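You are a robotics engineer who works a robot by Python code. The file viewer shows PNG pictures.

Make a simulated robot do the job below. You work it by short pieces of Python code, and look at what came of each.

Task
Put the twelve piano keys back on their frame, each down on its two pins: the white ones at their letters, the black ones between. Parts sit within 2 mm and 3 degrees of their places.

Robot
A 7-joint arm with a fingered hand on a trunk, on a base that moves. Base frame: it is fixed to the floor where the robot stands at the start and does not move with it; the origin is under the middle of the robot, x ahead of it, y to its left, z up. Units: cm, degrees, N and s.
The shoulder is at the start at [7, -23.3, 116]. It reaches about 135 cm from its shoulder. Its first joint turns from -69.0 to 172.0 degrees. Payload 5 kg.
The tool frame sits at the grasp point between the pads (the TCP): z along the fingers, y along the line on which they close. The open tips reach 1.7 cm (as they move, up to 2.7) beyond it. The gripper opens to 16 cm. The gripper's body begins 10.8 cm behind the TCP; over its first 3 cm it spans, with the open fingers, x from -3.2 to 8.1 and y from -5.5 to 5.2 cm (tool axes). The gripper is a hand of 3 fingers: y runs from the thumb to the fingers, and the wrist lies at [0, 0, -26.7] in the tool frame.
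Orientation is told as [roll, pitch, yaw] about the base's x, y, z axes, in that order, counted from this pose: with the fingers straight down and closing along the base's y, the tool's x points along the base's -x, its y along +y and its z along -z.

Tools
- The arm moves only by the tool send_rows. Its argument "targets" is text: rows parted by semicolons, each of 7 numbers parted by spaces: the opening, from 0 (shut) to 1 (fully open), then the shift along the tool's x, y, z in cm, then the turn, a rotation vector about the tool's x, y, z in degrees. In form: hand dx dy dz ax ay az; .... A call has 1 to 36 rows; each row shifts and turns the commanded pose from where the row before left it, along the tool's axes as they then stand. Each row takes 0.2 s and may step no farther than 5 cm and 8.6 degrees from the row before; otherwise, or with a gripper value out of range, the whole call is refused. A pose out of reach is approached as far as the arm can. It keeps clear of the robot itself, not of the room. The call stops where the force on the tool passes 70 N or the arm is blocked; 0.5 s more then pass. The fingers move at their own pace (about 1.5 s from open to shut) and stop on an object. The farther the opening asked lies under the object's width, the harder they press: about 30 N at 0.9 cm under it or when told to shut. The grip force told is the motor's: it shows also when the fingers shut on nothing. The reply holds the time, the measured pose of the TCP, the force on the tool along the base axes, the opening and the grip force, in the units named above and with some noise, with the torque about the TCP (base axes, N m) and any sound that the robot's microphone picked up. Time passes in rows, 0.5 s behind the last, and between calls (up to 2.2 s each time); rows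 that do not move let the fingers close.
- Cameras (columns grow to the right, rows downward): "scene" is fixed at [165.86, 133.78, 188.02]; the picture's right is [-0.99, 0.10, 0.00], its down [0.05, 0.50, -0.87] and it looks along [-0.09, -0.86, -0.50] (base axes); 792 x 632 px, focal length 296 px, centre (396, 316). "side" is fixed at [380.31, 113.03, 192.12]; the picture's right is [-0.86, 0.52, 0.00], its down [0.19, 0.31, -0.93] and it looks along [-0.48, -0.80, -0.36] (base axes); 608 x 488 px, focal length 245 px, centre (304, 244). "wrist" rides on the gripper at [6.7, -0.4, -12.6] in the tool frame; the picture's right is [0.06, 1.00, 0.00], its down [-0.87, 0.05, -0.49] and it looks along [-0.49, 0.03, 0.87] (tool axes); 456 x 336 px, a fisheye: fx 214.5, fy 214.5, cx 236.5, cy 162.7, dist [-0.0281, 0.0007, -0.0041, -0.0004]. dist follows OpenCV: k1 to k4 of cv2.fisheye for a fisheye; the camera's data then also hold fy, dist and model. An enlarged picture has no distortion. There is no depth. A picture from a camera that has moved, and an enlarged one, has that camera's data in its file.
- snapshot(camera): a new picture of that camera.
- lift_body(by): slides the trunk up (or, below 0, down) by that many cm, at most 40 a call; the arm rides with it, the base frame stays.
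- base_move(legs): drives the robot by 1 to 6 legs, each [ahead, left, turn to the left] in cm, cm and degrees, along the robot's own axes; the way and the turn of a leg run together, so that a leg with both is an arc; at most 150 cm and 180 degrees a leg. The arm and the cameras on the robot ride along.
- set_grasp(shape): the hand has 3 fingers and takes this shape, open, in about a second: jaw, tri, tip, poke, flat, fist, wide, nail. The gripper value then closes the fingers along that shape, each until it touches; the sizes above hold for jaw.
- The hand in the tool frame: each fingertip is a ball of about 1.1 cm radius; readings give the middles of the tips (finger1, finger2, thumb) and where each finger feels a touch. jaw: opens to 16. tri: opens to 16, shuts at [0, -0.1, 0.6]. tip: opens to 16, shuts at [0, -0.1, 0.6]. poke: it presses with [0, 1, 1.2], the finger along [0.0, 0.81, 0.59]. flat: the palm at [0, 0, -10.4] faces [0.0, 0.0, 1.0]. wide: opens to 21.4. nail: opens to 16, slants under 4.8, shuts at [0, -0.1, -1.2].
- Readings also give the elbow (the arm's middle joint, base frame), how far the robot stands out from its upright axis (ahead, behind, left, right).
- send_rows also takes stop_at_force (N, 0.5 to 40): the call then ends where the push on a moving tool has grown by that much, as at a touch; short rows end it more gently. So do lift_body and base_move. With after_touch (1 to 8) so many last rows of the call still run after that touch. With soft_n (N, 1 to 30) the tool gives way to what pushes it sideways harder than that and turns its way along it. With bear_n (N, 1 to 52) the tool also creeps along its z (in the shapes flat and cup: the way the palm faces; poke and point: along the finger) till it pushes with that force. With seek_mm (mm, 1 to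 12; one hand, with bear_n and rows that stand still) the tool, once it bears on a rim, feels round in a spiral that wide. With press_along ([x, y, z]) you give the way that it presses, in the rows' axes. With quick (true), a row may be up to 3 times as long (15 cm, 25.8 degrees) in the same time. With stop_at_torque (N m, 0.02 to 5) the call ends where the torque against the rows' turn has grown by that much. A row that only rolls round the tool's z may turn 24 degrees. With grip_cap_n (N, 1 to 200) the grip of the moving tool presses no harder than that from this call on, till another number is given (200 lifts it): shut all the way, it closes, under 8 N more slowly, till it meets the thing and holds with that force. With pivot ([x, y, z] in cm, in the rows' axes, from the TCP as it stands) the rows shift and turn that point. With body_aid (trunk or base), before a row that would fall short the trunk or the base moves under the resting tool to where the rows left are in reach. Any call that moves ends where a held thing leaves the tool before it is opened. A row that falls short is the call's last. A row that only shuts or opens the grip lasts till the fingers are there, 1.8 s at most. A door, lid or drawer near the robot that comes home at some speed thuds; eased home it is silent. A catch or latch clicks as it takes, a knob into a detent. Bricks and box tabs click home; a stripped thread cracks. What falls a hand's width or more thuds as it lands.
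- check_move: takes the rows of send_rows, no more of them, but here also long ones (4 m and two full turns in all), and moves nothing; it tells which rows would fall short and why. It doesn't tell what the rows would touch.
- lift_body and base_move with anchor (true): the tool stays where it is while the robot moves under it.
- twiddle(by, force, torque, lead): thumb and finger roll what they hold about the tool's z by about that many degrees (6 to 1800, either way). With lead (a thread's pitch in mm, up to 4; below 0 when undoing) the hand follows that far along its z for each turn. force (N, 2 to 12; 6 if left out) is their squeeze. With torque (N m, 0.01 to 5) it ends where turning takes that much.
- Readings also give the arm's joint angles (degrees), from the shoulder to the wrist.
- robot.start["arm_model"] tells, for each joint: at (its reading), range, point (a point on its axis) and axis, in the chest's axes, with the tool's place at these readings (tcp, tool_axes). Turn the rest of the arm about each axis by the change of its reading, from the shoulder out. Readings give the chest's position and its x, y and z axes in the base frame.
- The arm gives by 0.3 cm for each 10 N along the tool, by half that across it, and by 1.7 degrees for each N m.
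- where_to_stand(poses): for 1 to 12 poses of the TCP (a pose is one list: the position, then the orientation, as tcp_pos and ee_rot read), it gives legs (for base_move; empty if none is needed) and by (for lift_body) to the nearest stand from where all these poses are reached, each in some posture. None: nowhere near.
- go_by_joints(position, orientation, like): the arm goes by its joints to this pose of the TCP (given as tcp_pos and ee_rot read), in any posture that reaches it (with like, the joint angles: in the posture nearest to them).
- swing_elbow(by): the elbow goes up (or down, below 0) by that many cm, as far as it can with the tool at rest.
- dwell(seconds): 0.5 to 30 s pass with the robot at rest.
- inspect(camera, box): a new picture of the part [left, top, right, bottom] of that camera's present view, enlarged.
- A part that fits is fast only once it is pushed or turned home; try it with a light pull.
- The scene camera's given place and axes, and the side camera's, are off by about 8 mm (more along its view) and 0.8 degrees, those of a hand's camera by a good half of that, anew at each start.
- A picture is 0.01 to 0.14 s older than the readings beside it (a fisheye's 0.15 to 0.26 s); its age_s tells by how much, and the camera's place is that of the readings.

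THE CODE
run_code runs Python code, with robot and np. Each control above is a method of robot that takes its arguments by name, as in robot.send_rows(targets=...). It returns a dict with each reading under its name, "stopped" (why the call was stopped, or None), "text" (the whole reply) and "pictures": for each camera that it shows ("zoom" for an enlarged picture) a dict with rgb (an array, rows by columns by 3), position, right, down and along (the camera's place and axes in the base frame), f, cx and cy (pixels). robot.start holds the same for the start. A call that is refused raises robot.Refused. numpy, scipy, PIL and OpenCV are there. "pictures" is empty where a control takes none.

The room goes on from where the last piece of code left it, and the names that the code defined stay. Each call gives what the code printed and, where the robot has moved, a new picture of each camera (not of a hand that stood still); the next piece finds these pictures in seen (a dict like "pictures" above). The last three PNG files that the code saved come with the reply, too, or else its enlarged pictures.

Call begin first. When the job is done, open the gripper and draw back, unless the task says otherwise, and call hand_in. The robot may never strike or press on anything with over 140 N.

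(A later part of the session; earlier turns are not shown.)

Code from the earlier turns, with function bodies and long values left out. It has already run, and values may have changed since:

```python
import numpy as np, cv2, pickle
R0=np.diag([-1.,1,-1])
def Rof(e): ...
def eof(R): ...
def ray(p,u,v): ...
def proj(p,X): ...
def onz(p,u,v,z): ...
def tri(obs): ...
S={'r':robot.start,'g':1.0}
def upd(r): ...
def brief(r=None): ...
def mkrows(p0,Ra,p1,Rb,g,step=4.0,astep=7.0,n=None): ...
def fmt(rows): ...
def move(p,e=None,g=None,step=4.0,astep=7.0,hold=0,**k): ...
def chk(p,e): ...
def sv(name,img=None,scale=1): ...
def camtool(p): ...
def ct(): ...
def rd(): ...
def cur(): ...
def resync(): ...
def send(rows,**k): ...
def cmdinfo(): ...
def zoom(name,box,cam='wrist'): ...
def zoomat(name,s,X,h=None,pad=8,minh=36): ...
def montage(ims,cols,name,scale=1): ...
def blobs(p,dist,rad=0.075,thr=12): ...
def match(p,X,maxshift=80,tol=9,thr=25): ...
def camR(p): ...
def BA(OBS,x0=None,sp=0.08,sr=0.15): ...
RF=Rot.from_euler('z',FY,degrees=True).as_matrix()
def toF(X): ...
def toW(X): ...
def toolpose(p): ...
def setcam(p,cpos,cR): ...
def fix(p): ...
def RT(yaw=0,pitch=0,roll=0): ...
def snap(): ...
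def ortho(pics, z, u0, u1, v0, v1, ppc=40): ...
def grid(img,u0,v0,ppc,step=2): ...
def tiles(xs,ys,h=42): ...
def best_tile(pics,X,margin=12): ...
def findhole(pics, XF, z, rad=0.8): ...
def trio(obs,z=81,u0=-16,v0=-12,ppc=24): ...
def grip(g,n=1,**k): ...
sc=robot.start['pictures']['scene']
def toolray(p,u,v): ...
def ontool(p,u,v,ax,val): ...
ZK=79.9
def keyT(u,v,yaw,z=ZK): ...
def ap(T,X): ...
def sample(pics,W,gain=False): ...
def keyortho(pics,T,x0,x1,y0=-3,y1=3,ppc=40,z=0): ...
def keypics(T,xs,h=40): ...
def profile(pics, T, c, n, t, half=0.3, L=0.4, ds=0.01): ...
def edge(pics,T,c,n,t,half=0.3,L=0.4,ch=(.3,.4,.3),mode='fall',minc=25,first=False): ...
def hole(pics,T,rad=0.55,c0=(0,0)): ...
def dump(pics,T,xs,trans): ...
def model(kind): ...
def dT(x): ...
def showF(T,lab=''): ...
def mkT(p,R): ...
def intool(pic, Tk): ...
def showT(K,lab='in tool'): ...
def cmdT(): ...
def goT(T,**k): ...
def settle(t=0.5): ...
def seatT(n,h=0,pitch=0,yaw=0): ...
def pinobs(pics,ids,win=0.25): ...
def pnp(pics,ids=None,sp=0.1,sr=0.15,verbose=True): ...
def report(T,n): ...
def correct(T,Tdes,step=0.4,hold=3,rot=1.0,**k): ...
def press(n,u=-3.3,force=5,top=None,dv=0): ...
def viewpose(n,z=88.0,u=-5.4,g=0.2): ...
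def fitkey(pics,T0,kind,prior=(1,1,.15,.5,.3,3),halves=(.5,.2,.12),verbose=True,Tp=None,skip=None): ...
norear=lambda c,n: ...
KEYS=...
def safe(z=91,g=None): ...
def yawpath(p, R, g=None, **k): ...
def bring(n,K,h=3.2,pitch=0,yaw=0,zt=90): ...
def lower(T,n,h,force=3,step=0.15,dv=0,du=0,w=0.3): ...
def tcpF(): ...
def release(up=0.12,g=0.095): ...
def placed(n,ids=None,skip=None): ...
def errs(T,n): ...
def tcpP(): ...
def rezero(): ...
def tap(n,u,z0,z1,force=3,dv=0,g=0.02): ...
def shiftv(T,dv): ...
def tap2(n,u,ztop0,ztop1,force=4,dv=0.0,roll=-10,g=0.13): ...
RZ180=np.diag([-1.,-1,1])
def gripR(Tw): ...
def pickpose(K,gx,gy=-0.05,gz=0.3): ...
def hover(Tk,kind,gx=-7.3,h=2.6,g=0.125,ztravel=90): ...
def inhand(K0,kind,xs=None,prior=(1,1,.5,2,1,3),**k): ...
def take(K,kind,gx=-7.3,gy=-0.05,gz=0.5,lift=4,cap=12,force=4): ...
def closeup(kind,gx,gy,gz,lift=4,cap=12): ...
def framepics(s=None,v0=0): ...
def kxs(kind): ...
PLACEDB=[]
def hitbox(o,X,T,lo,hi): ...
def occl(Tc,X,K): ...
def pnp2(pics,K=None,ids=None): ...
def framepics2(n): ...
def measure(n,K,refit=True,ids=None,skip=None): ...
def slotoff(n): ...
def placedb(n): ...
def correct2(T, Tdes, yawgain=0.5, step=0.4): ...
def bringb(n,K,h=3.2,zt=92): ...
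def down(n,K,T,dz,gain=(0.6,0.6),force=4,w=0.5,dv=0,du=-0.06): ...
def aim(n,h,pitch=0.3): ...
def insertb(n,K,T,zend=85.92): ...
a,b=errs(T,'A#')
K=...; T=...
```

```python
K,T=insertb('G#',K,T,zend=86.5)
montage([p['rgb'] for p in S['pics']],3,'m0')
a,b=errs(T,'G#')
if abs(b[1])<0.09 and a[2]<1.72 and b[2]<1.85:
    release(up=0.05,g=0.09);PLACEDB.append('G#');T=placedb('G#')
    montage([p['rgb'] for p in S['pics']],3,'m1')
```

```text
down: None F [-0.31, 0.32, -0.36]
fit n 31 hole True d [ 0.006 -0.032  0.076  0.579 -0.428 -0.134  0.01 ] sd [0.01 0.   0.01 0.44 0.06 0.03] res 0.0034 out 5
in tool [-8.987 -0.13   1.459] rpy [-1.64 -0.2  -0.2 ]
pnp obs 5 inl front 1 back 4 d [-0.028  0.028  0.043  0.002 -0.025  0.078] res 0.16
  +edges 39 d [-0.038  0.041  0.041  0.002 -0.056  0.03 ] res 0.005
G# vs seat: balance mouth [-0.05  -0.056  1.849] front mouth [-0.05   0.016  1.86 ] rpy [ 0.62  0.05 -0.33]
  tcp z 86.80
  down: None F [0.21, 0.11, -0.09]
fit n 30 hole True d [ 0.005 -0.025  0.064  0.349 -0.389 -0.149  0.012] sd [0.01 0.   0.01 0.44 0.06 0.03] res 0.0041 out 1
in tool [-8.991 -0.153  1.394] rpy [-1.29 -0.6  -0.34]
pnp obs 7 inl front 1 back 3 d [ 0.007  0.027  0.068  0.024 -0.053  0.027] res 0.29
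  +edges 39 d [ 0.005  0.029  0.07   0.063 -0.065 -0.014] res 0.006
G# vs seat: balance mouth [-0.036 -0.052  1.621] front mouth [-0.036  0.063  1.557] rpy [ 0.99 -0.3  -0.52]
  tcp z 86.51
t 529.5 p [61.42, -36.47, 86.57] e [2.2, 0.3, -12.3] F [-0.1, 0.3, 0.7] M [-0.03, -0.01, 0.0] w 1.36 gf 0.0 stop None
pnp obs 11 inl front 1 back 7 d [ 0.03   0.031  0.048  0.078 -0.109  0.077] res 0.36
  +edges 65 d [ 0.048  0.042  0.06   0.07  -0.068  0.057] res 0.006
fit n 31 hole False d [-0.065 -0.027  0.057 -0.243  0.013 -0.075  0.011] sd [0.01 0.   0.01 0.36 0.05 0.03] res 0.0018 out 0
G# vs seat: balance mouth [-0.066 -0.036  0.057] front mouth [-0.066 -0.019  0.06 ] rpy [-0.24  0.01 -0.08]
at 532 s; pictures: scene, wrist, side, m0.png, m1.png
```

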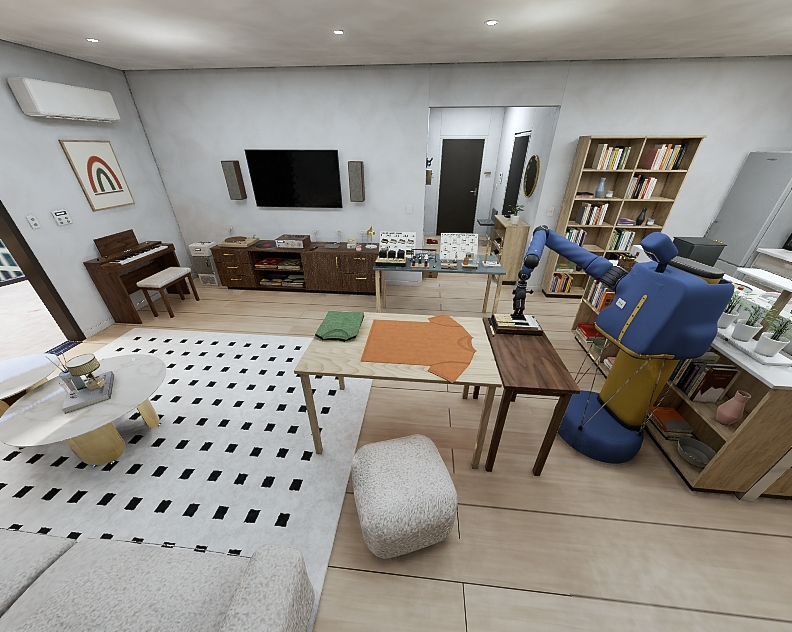

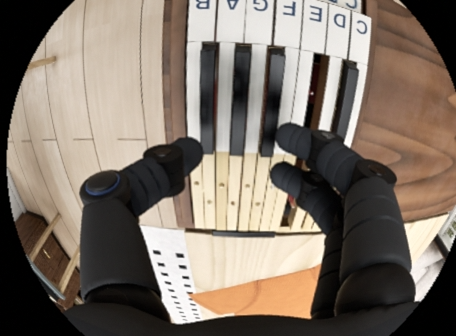

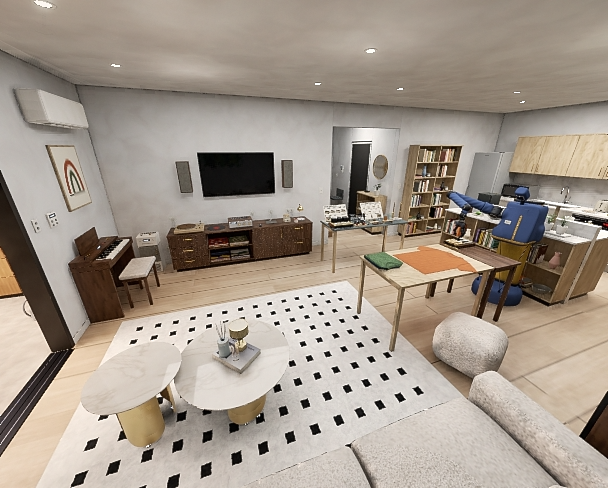

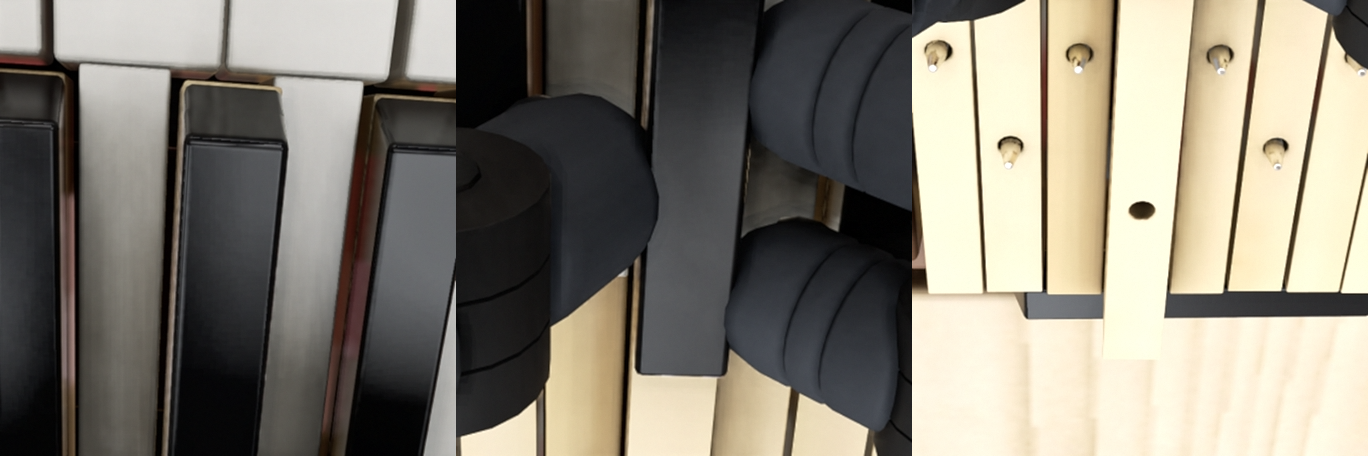

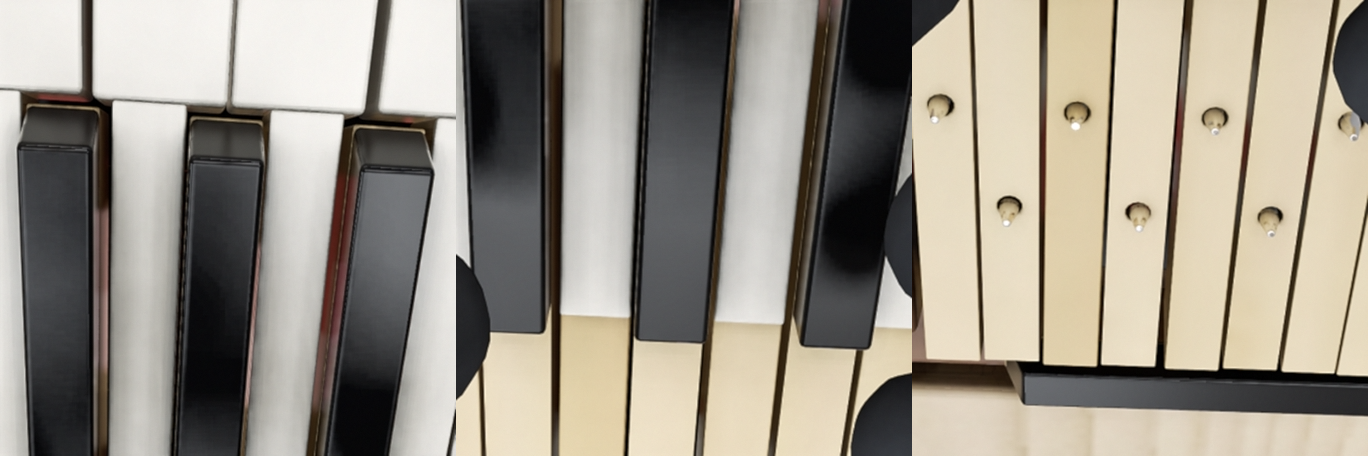

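```python
safe(92)
p1=toW([10.6,12.2,92]);p2=toW([10.6,12.2,80.2]);p3=toW([10.6,31,81]);p4=toW([4,36,81])
def chkpath(L):
    p0,Ra=cur();rows=[]
    for p,R in L: rows+=mkrows(p0,Ra,p,R,0.1,400,170);p0,Ra=p,R
    return robot.check_move(targets=fmt(rows))['text']
print(chkpath([(p1,RT(-90)),(p2,RT(-90)),(p3,RT(-90))]))
move(p1,RT(-60),g=0.3,step=3,hold=3);print(S['r']['text'])
```

```text
every row is in reach
fingertips at the last pose, as now bent (base frame): [[89.2, -5.6, 80.3], [88.5, -8.6, 80.3], [82.0, -5.6, 80.4]]
clock: 535.3
tcp_pos: [81.52, -24.82, 91.99]
ee_rot: [-0.1, -0.6, -72.4]
contact_force: [0.1, -0.1, -0.3]
mean force: [0.55, 0.14, 0.16]
moment: [0.0, 0.01, -0.01]
width: 4.85
grasp_force: 0.0
shape: jaw
fingertips: [[1.44, 3.42, 0.55], [-1.47, 3.42, 0.61], [0.05, -3.61, 0.57]]
joint angles: [118.8, 34.8, -121.1, 96.4, -74.3, 21.0, 130.5]
elbow: [50.13, -52.68, 137.48]
joints allow a turn about the tool's z of: [40.0, -310.0]
trunk travel left (down, up): [-55.2, 38.8]
robot x, y, heading: [-0.15, -0.13, -0.1]
stands out: [90.0, 28.0, 28.0, 63.2]
chest position: [0.56, -0.44, 116.22]
chest axes: [[1.0, 0.0002, -0.0049], [-0.0002, 1.0, 0.0038], [0.0049, -0.0038, 1.0]]
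at 535 s; pictures: scene, wrist, side
```

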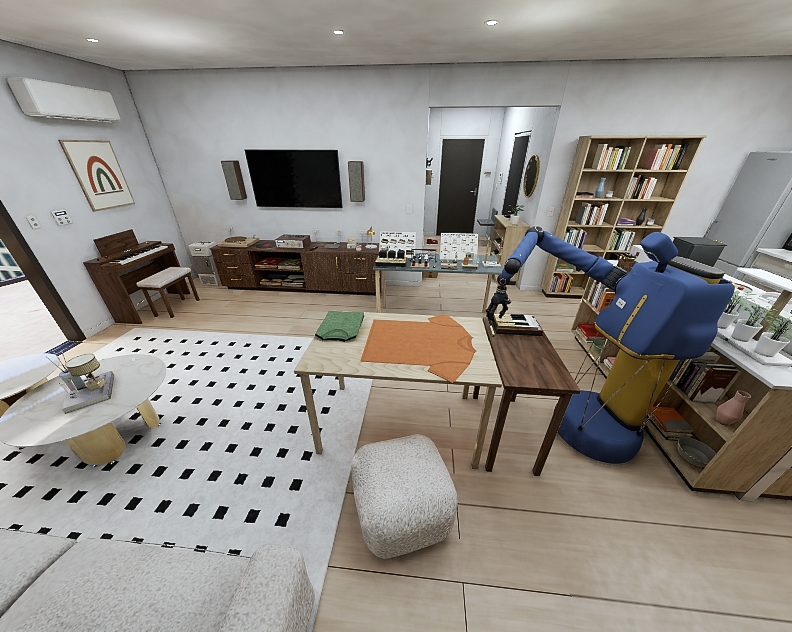

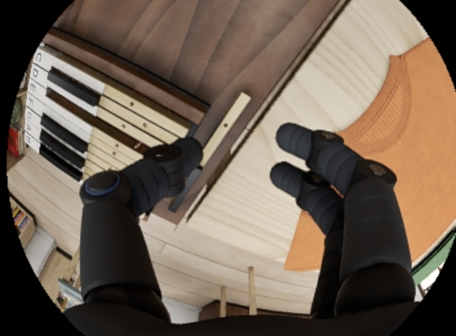

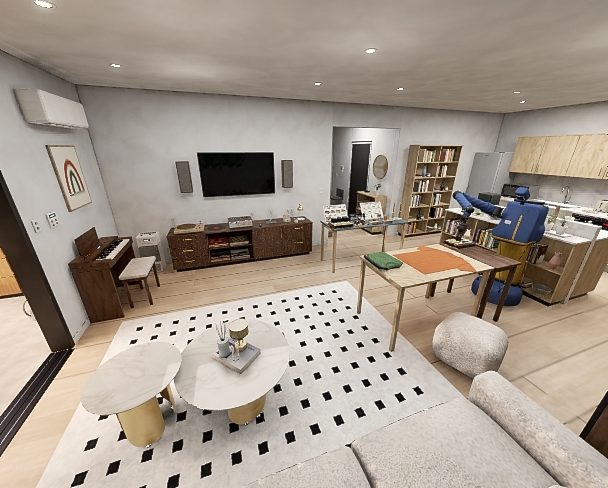

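```python
S['flip']=True
noblk=lambda c,n:c[0]<-5
Tk=KEYS['k4'];R=gripR(Tk);p=ap(Tk,[2.6,0,0])
move(np.r_[p[:2],92],R,g=0.13,step=3);move(np.r_[p[:2],ZK+5.5],R,step=2,hold=4);settle();brief()
pics=keypics(Tk,[3,-2.5]);T=fitkey(pics,Tk,'b',prior=(1,1,.1,.3,.2,3),skip=noblk);showF(T);K=intool(pics[0],T);showT(K)
G=pickpose(K,2.6,-0.05,2.4);r=goT(G,step=0.5,hold=3,stop_at_force=3);settle();brief()
pics=keypics(T,[3,-2.5]);T=fitkey(pics,T,'b',prior=(1,1,.1,.3,.2,3),skip=noblk);showF(T);K=intool(pics[0],T);showT(K)
zoom('w1',[90,70,310,270]);sv('w1',scale=1.6)
uv=proj(sc,S['cp']);zoom('s1',[uv[0]-16,uv[1]-18,uv[0]+20,uv[1]+10],'scene');sv('s1',scale=0.8)
```

```text
t 539.0 p [81.22, -24.8, 85.58] e [-0.2, -0.2, -102.1] F [0.6, -0.7, -0.1] M [0.0, -0.03, -0.01] w 2.1 gf 0.0 stop None
fit n 22 hole True d [ 0.05   0.045 -0.088 -0.016 -0.056 -0.703  0.01 ] sd [0.01 0.   0.02 0.3  0.19 0.04] res 0.0012 out 0
 hole uvz [10.535  9.529 79.812] rpy [-0.02 -0.06 89.5 ]
in tool [-2.464  0.071  5.669] rpy [ -0.16  -0.24 179.47]
t 541.7 p [81.71, -24.77, 82.06] e [-0.2, -0.2, -102.6] F [0.4, 0.0, 0.2] M [-0.01, 0.03, 0.0] w 2.1 gf 0.1 stop None
fit n 22 hole True d [-0.024 -0.009 -0.023 -0.017 -0.001 -0.048  0.008] sd [0.01 0.   0.02 0.3  0.19 0.04] res 0.0013 out 0
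 hole uvz [10.544  9.505 79.789] rpy [-0.03 -0.06 89.45]
in tool [-2.642 -0.237  2.352] rpy [ -0.24  -0.3  179.94]
at 542 s; pictures: scene, wrist, side, w1.png, s1.png
```

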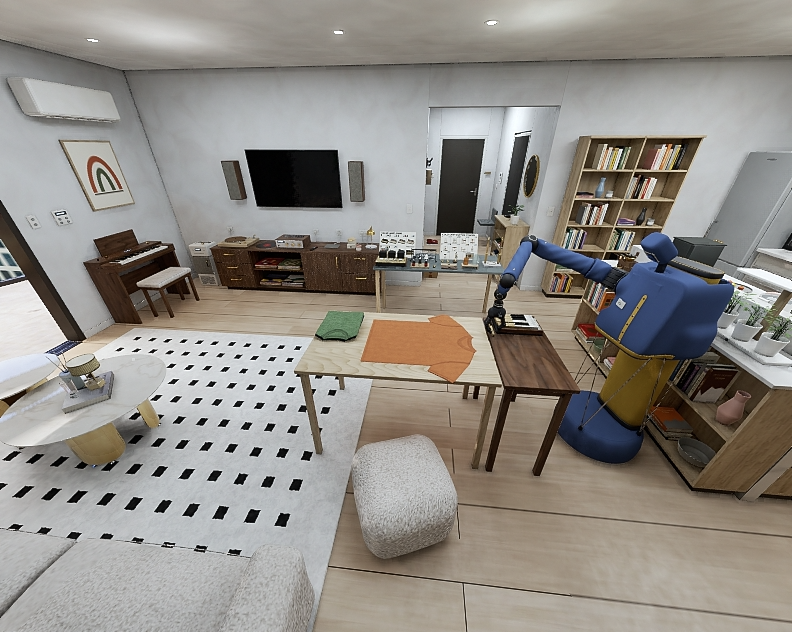

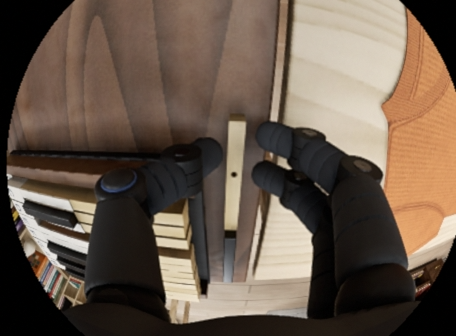

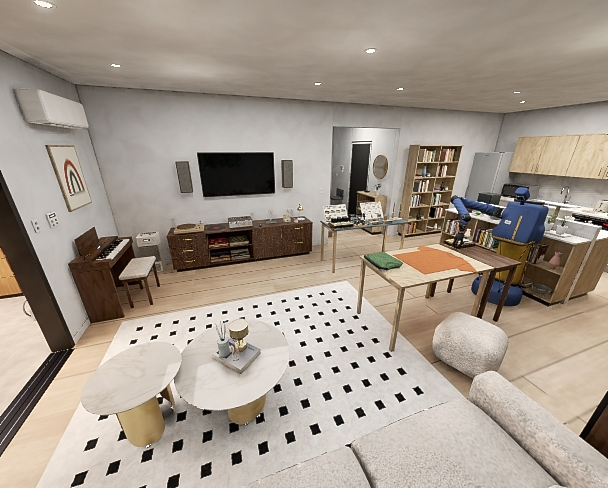

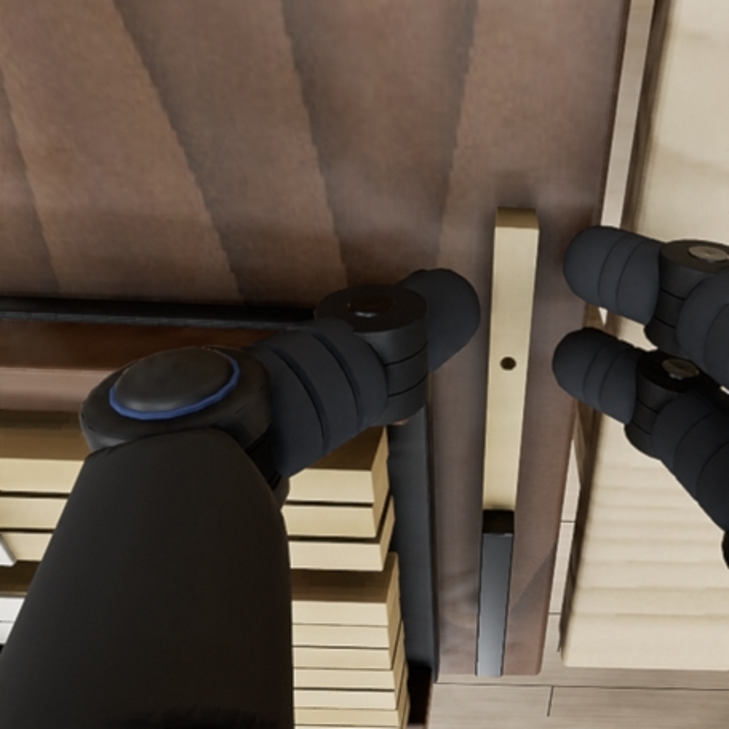

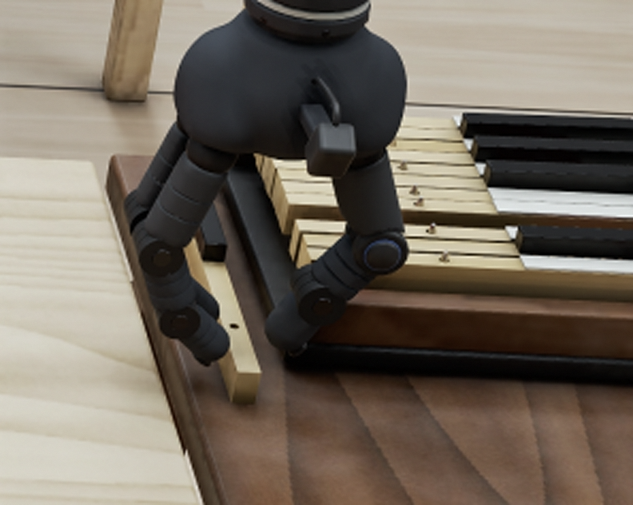

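```python
G=pickpose(K,2.6,-0.1,0.25)
move(np.r_[G[:2,3],S['cp'][2]],G[:3,:3],hold=2)
r=goT(G,step=0.3,hold=2,stop_at_force=3);brief();print(r.get('touch'))
if not r['stopped']:
    r=grip(0.0,2,grip_cap_n=6);r=grip(0.0,3,grip_cap_n=16);brief();print(r['fingertips'],r.get('touch'))
    K=inhand(mkT([-2.6,-0.05,0.25],R0@RZ180),'b',xs=[3,-2.5],skip=noblk)
    move(S['cp']+[0,0,1.0],step=0.3,hold=3);settle();brief()
    K=inhand(K,'b',xs=[3,-2.5],skip=noblk,prior=(.3,.3,.3,2,3,1))
uv=proj(sc,S['cp']);zoom('s1',[uv[0]-16,uv[1]-18,uv[0]+20,uv[1]+10],'scene');sv('s1',scale=0.8)
montage([p['rgb'] for p in S['pics']],2,'m1')
```

```text
t 544.5 p [81.5, -24.78, 79.88] e [-0.1, -0.2, -102.6] F [0.4, 0.0, 0.4] M [0.03, -0.01, 0.0] w 2.1 gf 0.0 stop None
None
t 546.4 p [81.51, -24.8, 79.86] e [-0.1, -0.2, -102.6] F [-0.8, -0.5, -0.1] M [0.01, 0.01, 0.01] w 0.82 gf 16.2 stop None
[[1.46, 1.41, 0.57], [-1.51, 1.43, 0.65], [0.02, -1.5, 0.48]] [[1.58, 0.55, 0.64], [-1.48, 0.6, 0.54], [0.03, -0.52, 0.48]]
fit n 22 hole True d [ 0.041 -0.033  0.14   1.017  0.023  0.181  0.007] sd [0.04 0.   0.05 1.18 0.59 0.06] res 0.0007 out 1
in tool [-2.559 -0.017  0.11 ] rpy [   1.02    0.02 -179.82]
t 548.4 p [81.44, -24.7, 80.95] e [-0.2, -0.2, -102.6] F [-0.5, -0.8, -0.6] M [0.02, -0.04, 0.04] w 0.83 gf 15.8 stop None
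fit n 21 hole True d [-0.01   0.008 -0.033  0.201 -0.878  0.14   0.008] sd [0.04 0.   0.06 1.13 0.67 0.07] res 0.0010 out 0
in tool [-2.569 -0.026  0.142] rpy [   1.22   -0.86 -179.7 ]
at 548 s; pictures: scene, wrist, side, s1.png, m1.png
```

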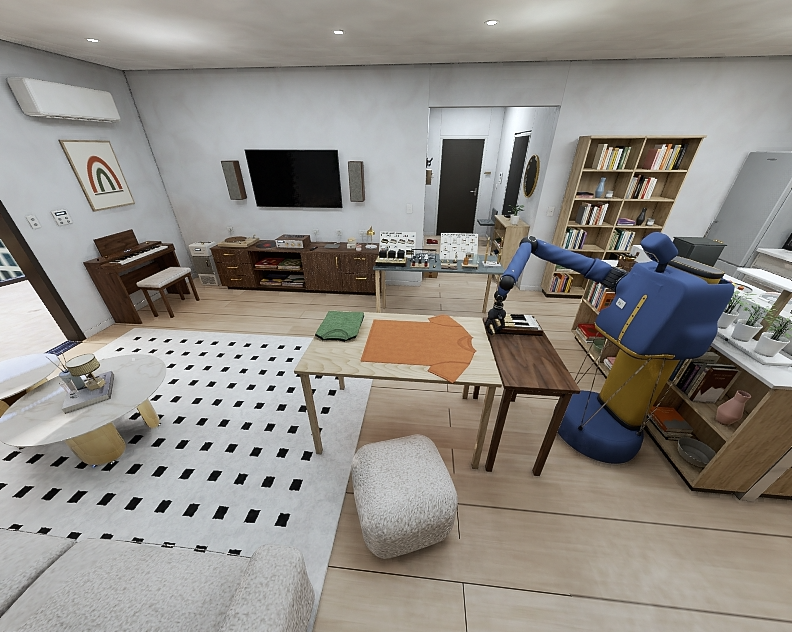

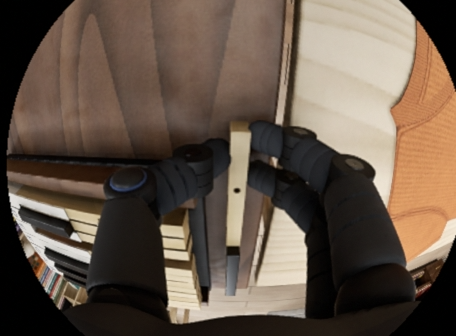

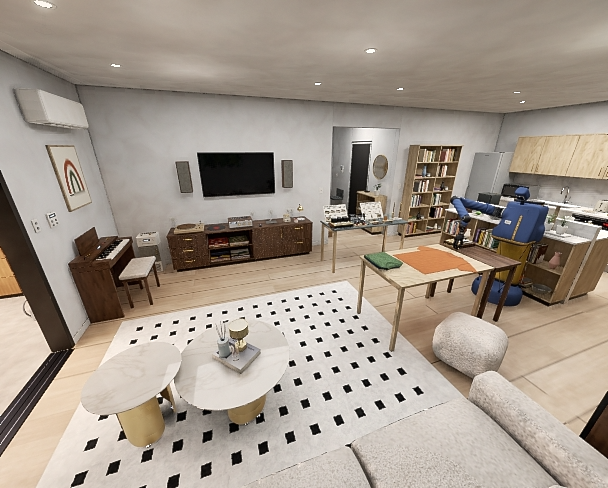

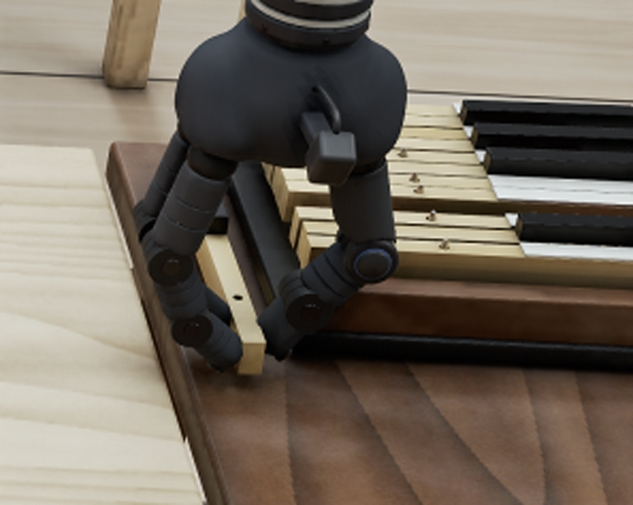

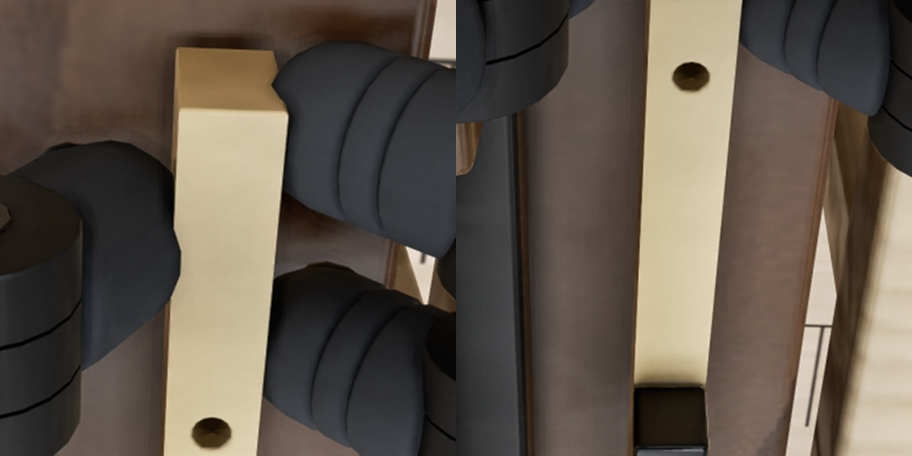

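```python
z=S['cp'][2]+0.4
r=move(toW([10.55,33,z]),step=1.5,stop_at_force=None) if False else move(toW([10.55,33,z]),step=1.5);brief()
r=move(toW([-2,38,z]),RT(-70),step=1.5,astep=3,hold=3);settle();brief()
K=inhand(K,'b',xs=[3,-2.5],skip=noblk,prior=(.3,.3,.3,2,3,1));showF(S['T'])
dz=S['T'][2,3]-79.83;print(dz)
r=move(S['cp']-[0,0,dz],step=0.2,hold=2,stop_at_force=3);r=settle();print(r['mean force'])
K=inhand(K,'b',xs=[3,-2.5],skip=noblk,prior=(.3,.3,.3,2,3,1));showF(S['T']);T4=S['T']
```

```text
t 551.6 p [85.98, -4.19, 81.29] e [0.3, -0.2, -102.7] F [-0.4, -0.6, -0.7] M [0.03, -0.03, 0.01] w 0.83 gf 15.7 stop None
t 554.8 p [74.69, 3.01, 81.28] e [-0.2, -0.1, -82.3] F [-0.1, -0.1, -0.7] M [-0.01, 0.03, 0.0] w 0.83 gf 15.7 stop None
fit n 21 hole True d [ 0.009 -0.001  0.004  0.1   -0.364  0.066  0.007] sd [0.05 0.   0.06 1.12 0.66 0.07] res 0.0008 out 0
in tool [-2.56  -0.024  0.138] rpy [   1.32   -1.22 -179.64]
 hole uvz [-1.013 35.49  81.23 ] rpy [  1.49  -1.09 110.17]
1.3999640084924465
[-0.16, 0.07, -0.83]
fit n 21 hole True d [ 0.016  0.006  0.053  0.009  0.964 -0.1    0.007] sd [0.05 0.   0.06 1.15 0.68 0.07] res 0.0007 out 0
in tool [-2.544 -0.029  0.085] rpy [   1.33   -0.26 -179.72]
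 hole uvz [-1.012 35.561 79.918] rpy [  1.53  -0.02 110.01]
at 557 s; pictures: scene, wrist, side, 1582_zoom.png, 1587_zoom.png, 1588_zoom.png
```

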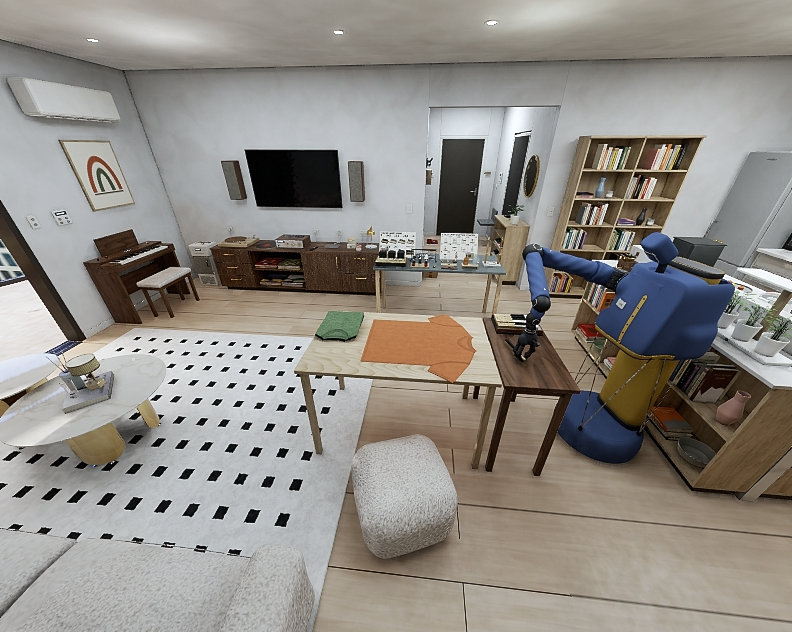

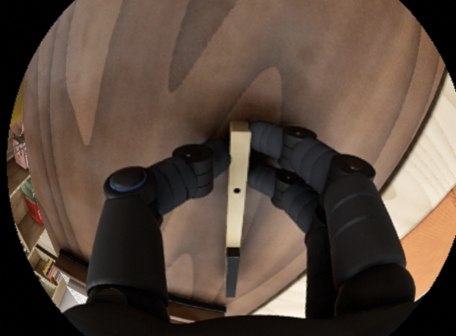

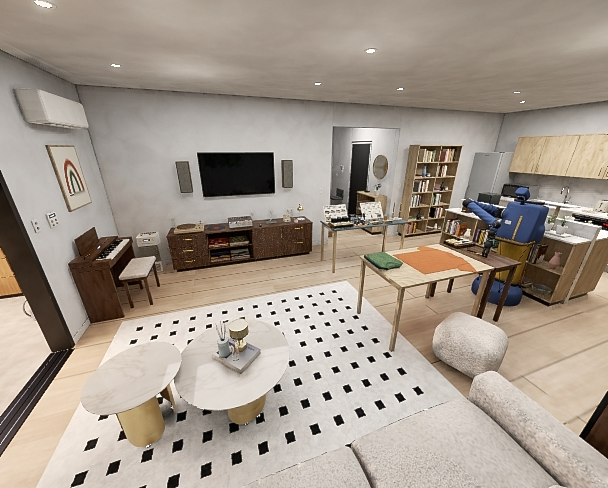

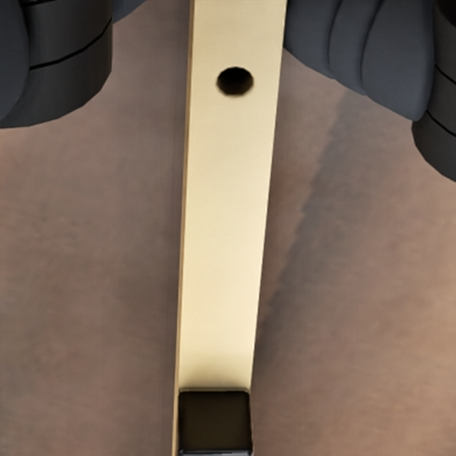

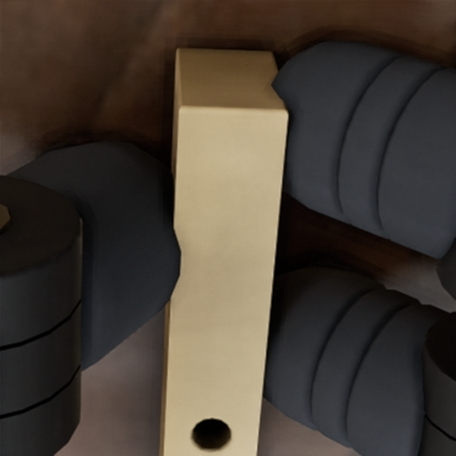

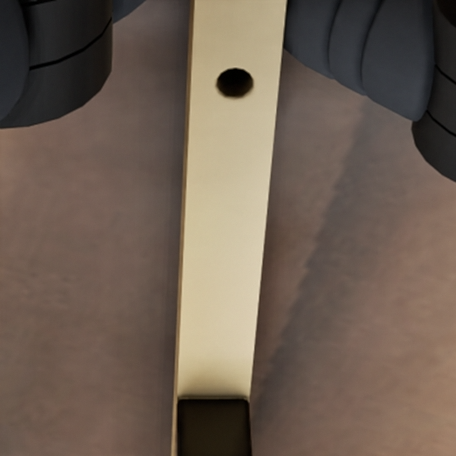

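```python
r=grip(0.14,3);brief()
move(S['cp']+[0,0,3],step=1);S['flip']=False
h=toF(T4[:3,3]);KEYS['k4']=keyT(h[0],h[1],110.0)
K,T=hover(KEYS['k4'],'b',gx=-8.9,h=3.8,ztravel=91)
montage([p['rgb'] for p in S['pics']],3,'m0')
if abs(K[2,3]-3.8)<0.4:
    K=take(K,'b',gx=-8.9,gz=1.55,force=3)
    if K is not None: K,T=bringb('D#',K)
    montage([p['rgb'] for p in S['pics']],3,'m1')
```

```text
t 558.9 p [74.72, 3.16, 79.95] e [-0.2, -0.2, -82.3] F [0.5, -0.2, 0.8] M [-0.01, 0.02, 0.0] w 2.18 gf 0.1 stop None
fit n 36 hole True d [-0.006 -0.147 -0.083 -0.062  0.03  -0.237  0.011] sd [0.01 0.   0.01 0.22 0.04 0.02] res 0.0016 out 0
 hole uvz [-0.873 35.605 79.817] rpy [ -0.06   0.03 109.76]
in tool [-8.909  0.039  3.803] rpy [-0.13 -0.3   0.12]
t 571.7 p [76.21, -8.09, 81.45] e [0.1, 0.4, 97.6] F [-0.6, -0.2, -0.6] M [-0.02, 0.01, -0.03] w 2.02 gf 0.2 stop None
t 573.6 p [76.22, -8.09, 81.43] e [0.1, 0.4, 97.6] F [0.1, -1.0, 0.2] M [-0.03, -0.02, 0.0] w 0.8 gf 12.3 stop None
[[1.49, 1.47, 0.55], [-1.5, 1.5, 0.6], [0.06, -1.48, 0.5]] [[1.43, 0.66, 0.62], [-1.48, 0.61, 0.59], [0.05, -0.62, 0.44]]
fit n 36 hole True d [ 0.005  0.027  0.085 -1.573 -0.268  0.267  0.01 ] sd [0.01 0.   0.01 0.3  0.03 0.03] res 0.0016 out 1
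in tool [-8.905 -0.023  1.465] rpy [-1.57 -0.26  0.27]
t 575.8 p [76.19, -8.2, 85.3] e [0.1, 0.4, 97.6] F [0.4, 0.1, 0.0] M [-0.01, -0.05, -0.01] w 0.8 gf 12.2 stop None
[[1.52, 0.69, 0.66], [-1.49, 0.53, 0.56], [0.06, -0.56, 0.47]]
fit n 36 hole True d [-0.003  0.007 -0.025 -0.683  0.186  0.024  0.01 ] sd [0.01 0.   0.01 0.3  0.03 0.03] res 0.0011 out 0
in tool [-8.901 -0.017  1.49 ] rpy [-2.26 -0.08  0.29]
t 582.8 p [62.94, -29.68, 88.18] e [2.0, 0.3, -12.7] F [-0.2, -0.6, -0.5] M [-0.02, 0.05, -0.03] w 0.89 gf 12.3 stop None
fit n 27 hole True d [-0.007 -0.013 -0.058  0.011  0.495 -0.079  0.003] sd [0.01 0.   0.01 0.42 0.06 0.03] res 0.0021 out 0
in tool [-8.894 -0.032  1.548] rpy [-2.25  0.41  0.19]
pnp obs 5 inl front 0 back 4 d [ 0.011  0.097  0.03   0.072 -0.04   0.063] res 0.22
  +edges 49 d [ 0.015  0.068  0.043  0.123 -0.012  0.12 ] res 0.005
D# vs seat: balance mouth [-0.071  0.088  3.148] front mouth [-0.07   0.146  3.305] rpy [-0.12  0.72 -0.27]
  F [0.03, -0.02, -0.15] M [-0.02, -0.01, 0.02] w 0.85 None
fit n 28 hole True d [ 0.005 -0.031  0.051  0.091 -0.359 -0.186  0.004] sd [0.01 0.   0.01 0.43 0.06 0.03] res 0.0022 out 0
in tool [-8.9   -0.062  1.496] rpy [-2.16  0.05  0.02]
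pnp obs 7 inl front 0 back 6 d [-0.053  0.019  0.052  0.055 -0.    -0.045] res 0.24
  +edges 49 d [-0.03  -0.017  0.062  0.104  0.067  0.033] res 0.004
D# vs seat: balance mouth [-0.091 -0.099  2.819] front mouth [-0.09   0.004  2.81 ] rpy [-0.04 -0.04 -0.47]
at 584 s; pictures: scene, wrist, side, m0.png, m1.png
```

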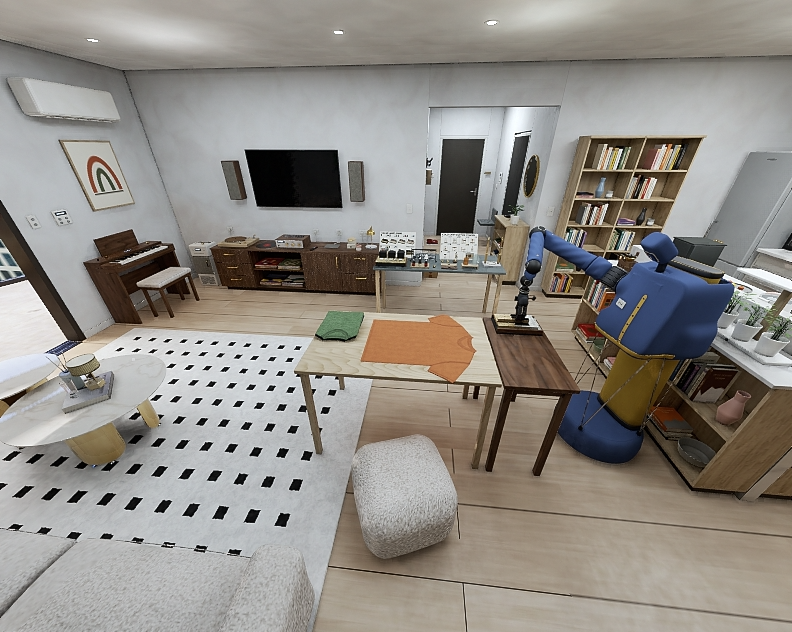

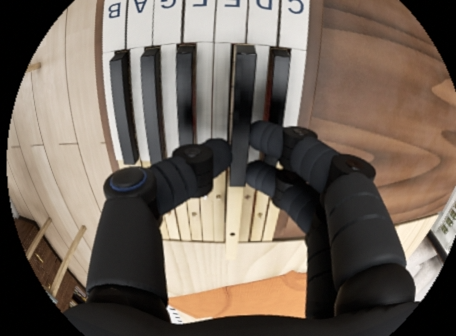

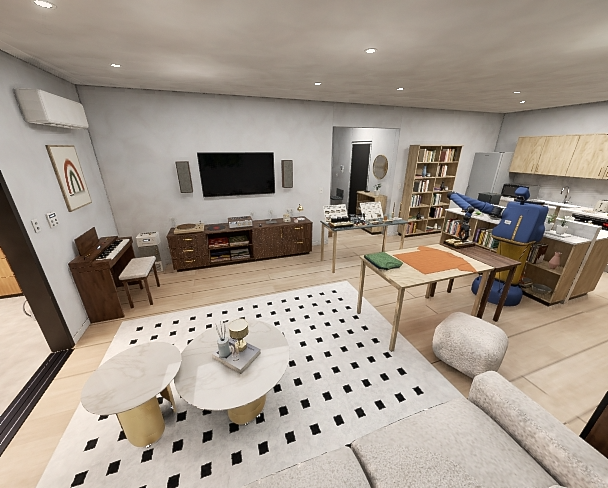

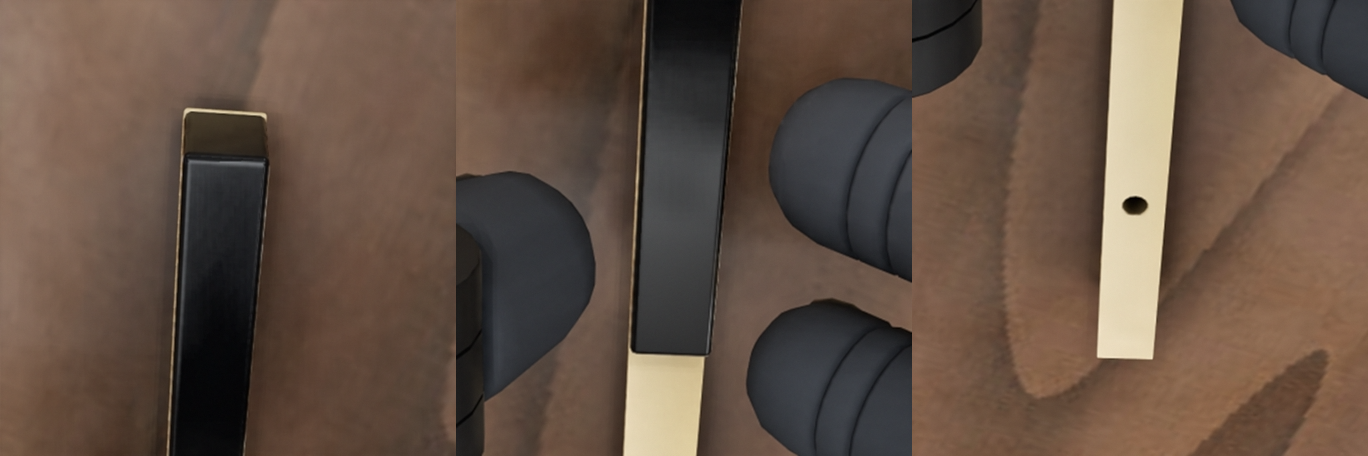

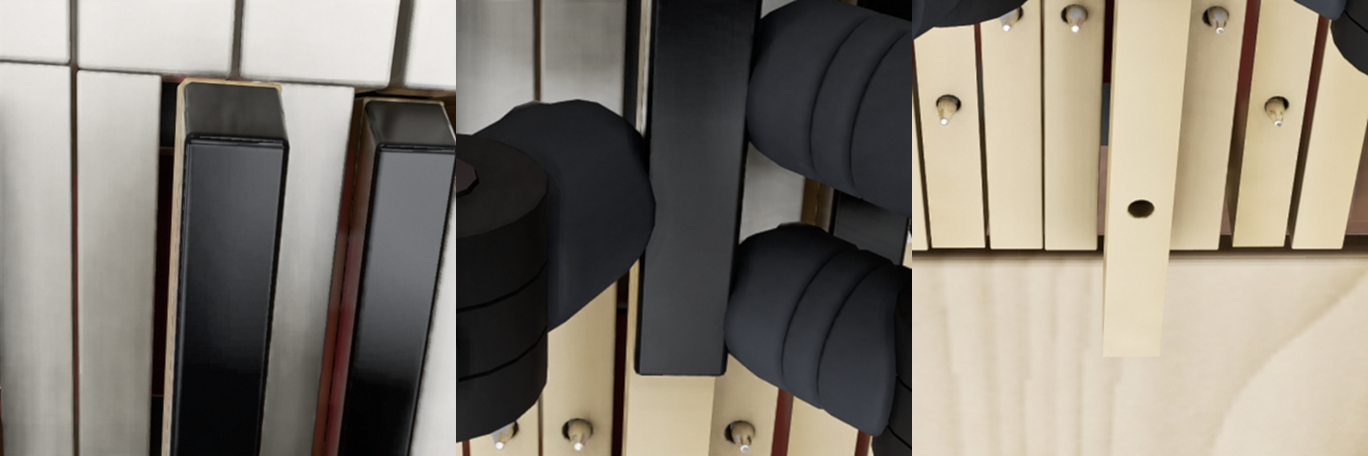

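```python
correct2(T,aim('D#',2.78),yawgain=0.6);settle();K,T=measure('D#',K)
K,T=insertb('D#',K,T,zend=86.35)
montage([p['rgb'] for p in S['pics']],3,'m0')
a,b=errs(T,'D#')
if abs(b[1])<0.09 and a[2]<1.72 and b[2]<1.85:
    release(up=0.05,g=0.09);PLACEDB.append('D#');T=placedb('D#')
    montage([p['rgb'] for p in S['pics']],3,'m1')
```

```text
F [-0.08, 0.1, -0.27] M [0.0, 0.0, 0.02] w 0.85 None
fit n 28 hole True d [ 0.    -0.     0.001  0.012 -0.025 -0.005  0.004] sd [0.01 0.   0.01 0.43 0.06 0.03] res 0.0023 out 0
in tool [-8.9   -0.062  1.495] rpy [-2.14  0.02  0.01]
pnp obs 7 inl front 0 back 6 d [-0.035  0.055  0.011  0.078 -0.003  0.004] res 0.22
  +edges 52 d [-0.004  0.045 -0.009  0.083  0.023  0.011] res 0.005
D# vs seat: balance mouth [-0.047 -0.02   2.817] front mouth [-0.047  0.015  2.912] rpy [ 0.06  0.43 -0.16]
  down: None F [0.12, -0.02, -0.42]
fit n 30 hole True d [ 0.     0.009 -0.004 -0.049  0.022  0.076  0.006] sd [0.01 0.   0.01 0.43 0.06 0.03] res 0.0028 out 0
in tool [-8.9   -0.053  1.499] rpy [-2.19  0.05  0.09]
pnp obs 5 inl front 0 back 5 d [-0.047  0.069  0.093  0.047 -0.013 -0.031] res 0.18
  +edges 46 d [-0.027  0.052  0.113  0.104  0.054 -0.024] res 0.005
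D# vs seat: balance mouth [-0.057 -0.053  1.873] front mouth [-0.056 -0.034  1.967] rpy [-0.02  0.43 -0.09]
  tcp z 86.88
  down: None F [0.18, 0.03, -0.29]
fit n 31 hole True d [-0.001  0.014 -0.008  0.448  0.035  0.149  0.009] sd [0.01 0.   0.01 0.43 0.06 0.03] res 0.0032 out 0
in tool [-8.899 -0.04   1.508] rpy [-1.74  0.09  0.24]
pnp obs 7 inl front 0 back 5 d [-0.075 -0.015  0.012  0.061  0.046 -0.074] res 0.24
  +edges 45 d [-0.056 -0.039  0.023  0.112  0.102 -0.037] res 0.004
D# vs seat: balance mouth [-0.053 -0.047  1.235] front mouth [-0.053 -0.066  1.346] rpy [0.46 0.51 0.09]
  tcp z 86.26
t 592.9 p [62.94, -29.77, 86.06] e [2.0, 0.3, -12.4] F [0.0, -0.2, 0.7] M [0.01, -0.02, -0.03] w 1.45 gf 0.0 stop None
pnp obs 10 inl front 0 back 5 d [ 0.003  0.043  0.067  0.062 -0.027 -0.008] res 0.27
  +edges 77 d [0.041 0.021 0.09  0.096 0.078 0.028] res 0.004
fit n 34 hole False d [-0.107 -0.029  0.044 -0.229  0.249  0.072  0.01 ] sd [0.01 0.   0.01 0.32 0.05 0.02] res 0.0015 out 0
D# vs seat: balance mouth [-0.116 -0.037  0.044] front mouth [-0.116 -0.052  0.099] rpy [-0.23  0.25  0.07]
at 596 s; pictures: scene, wrist, side, m0.png, m1.png
```

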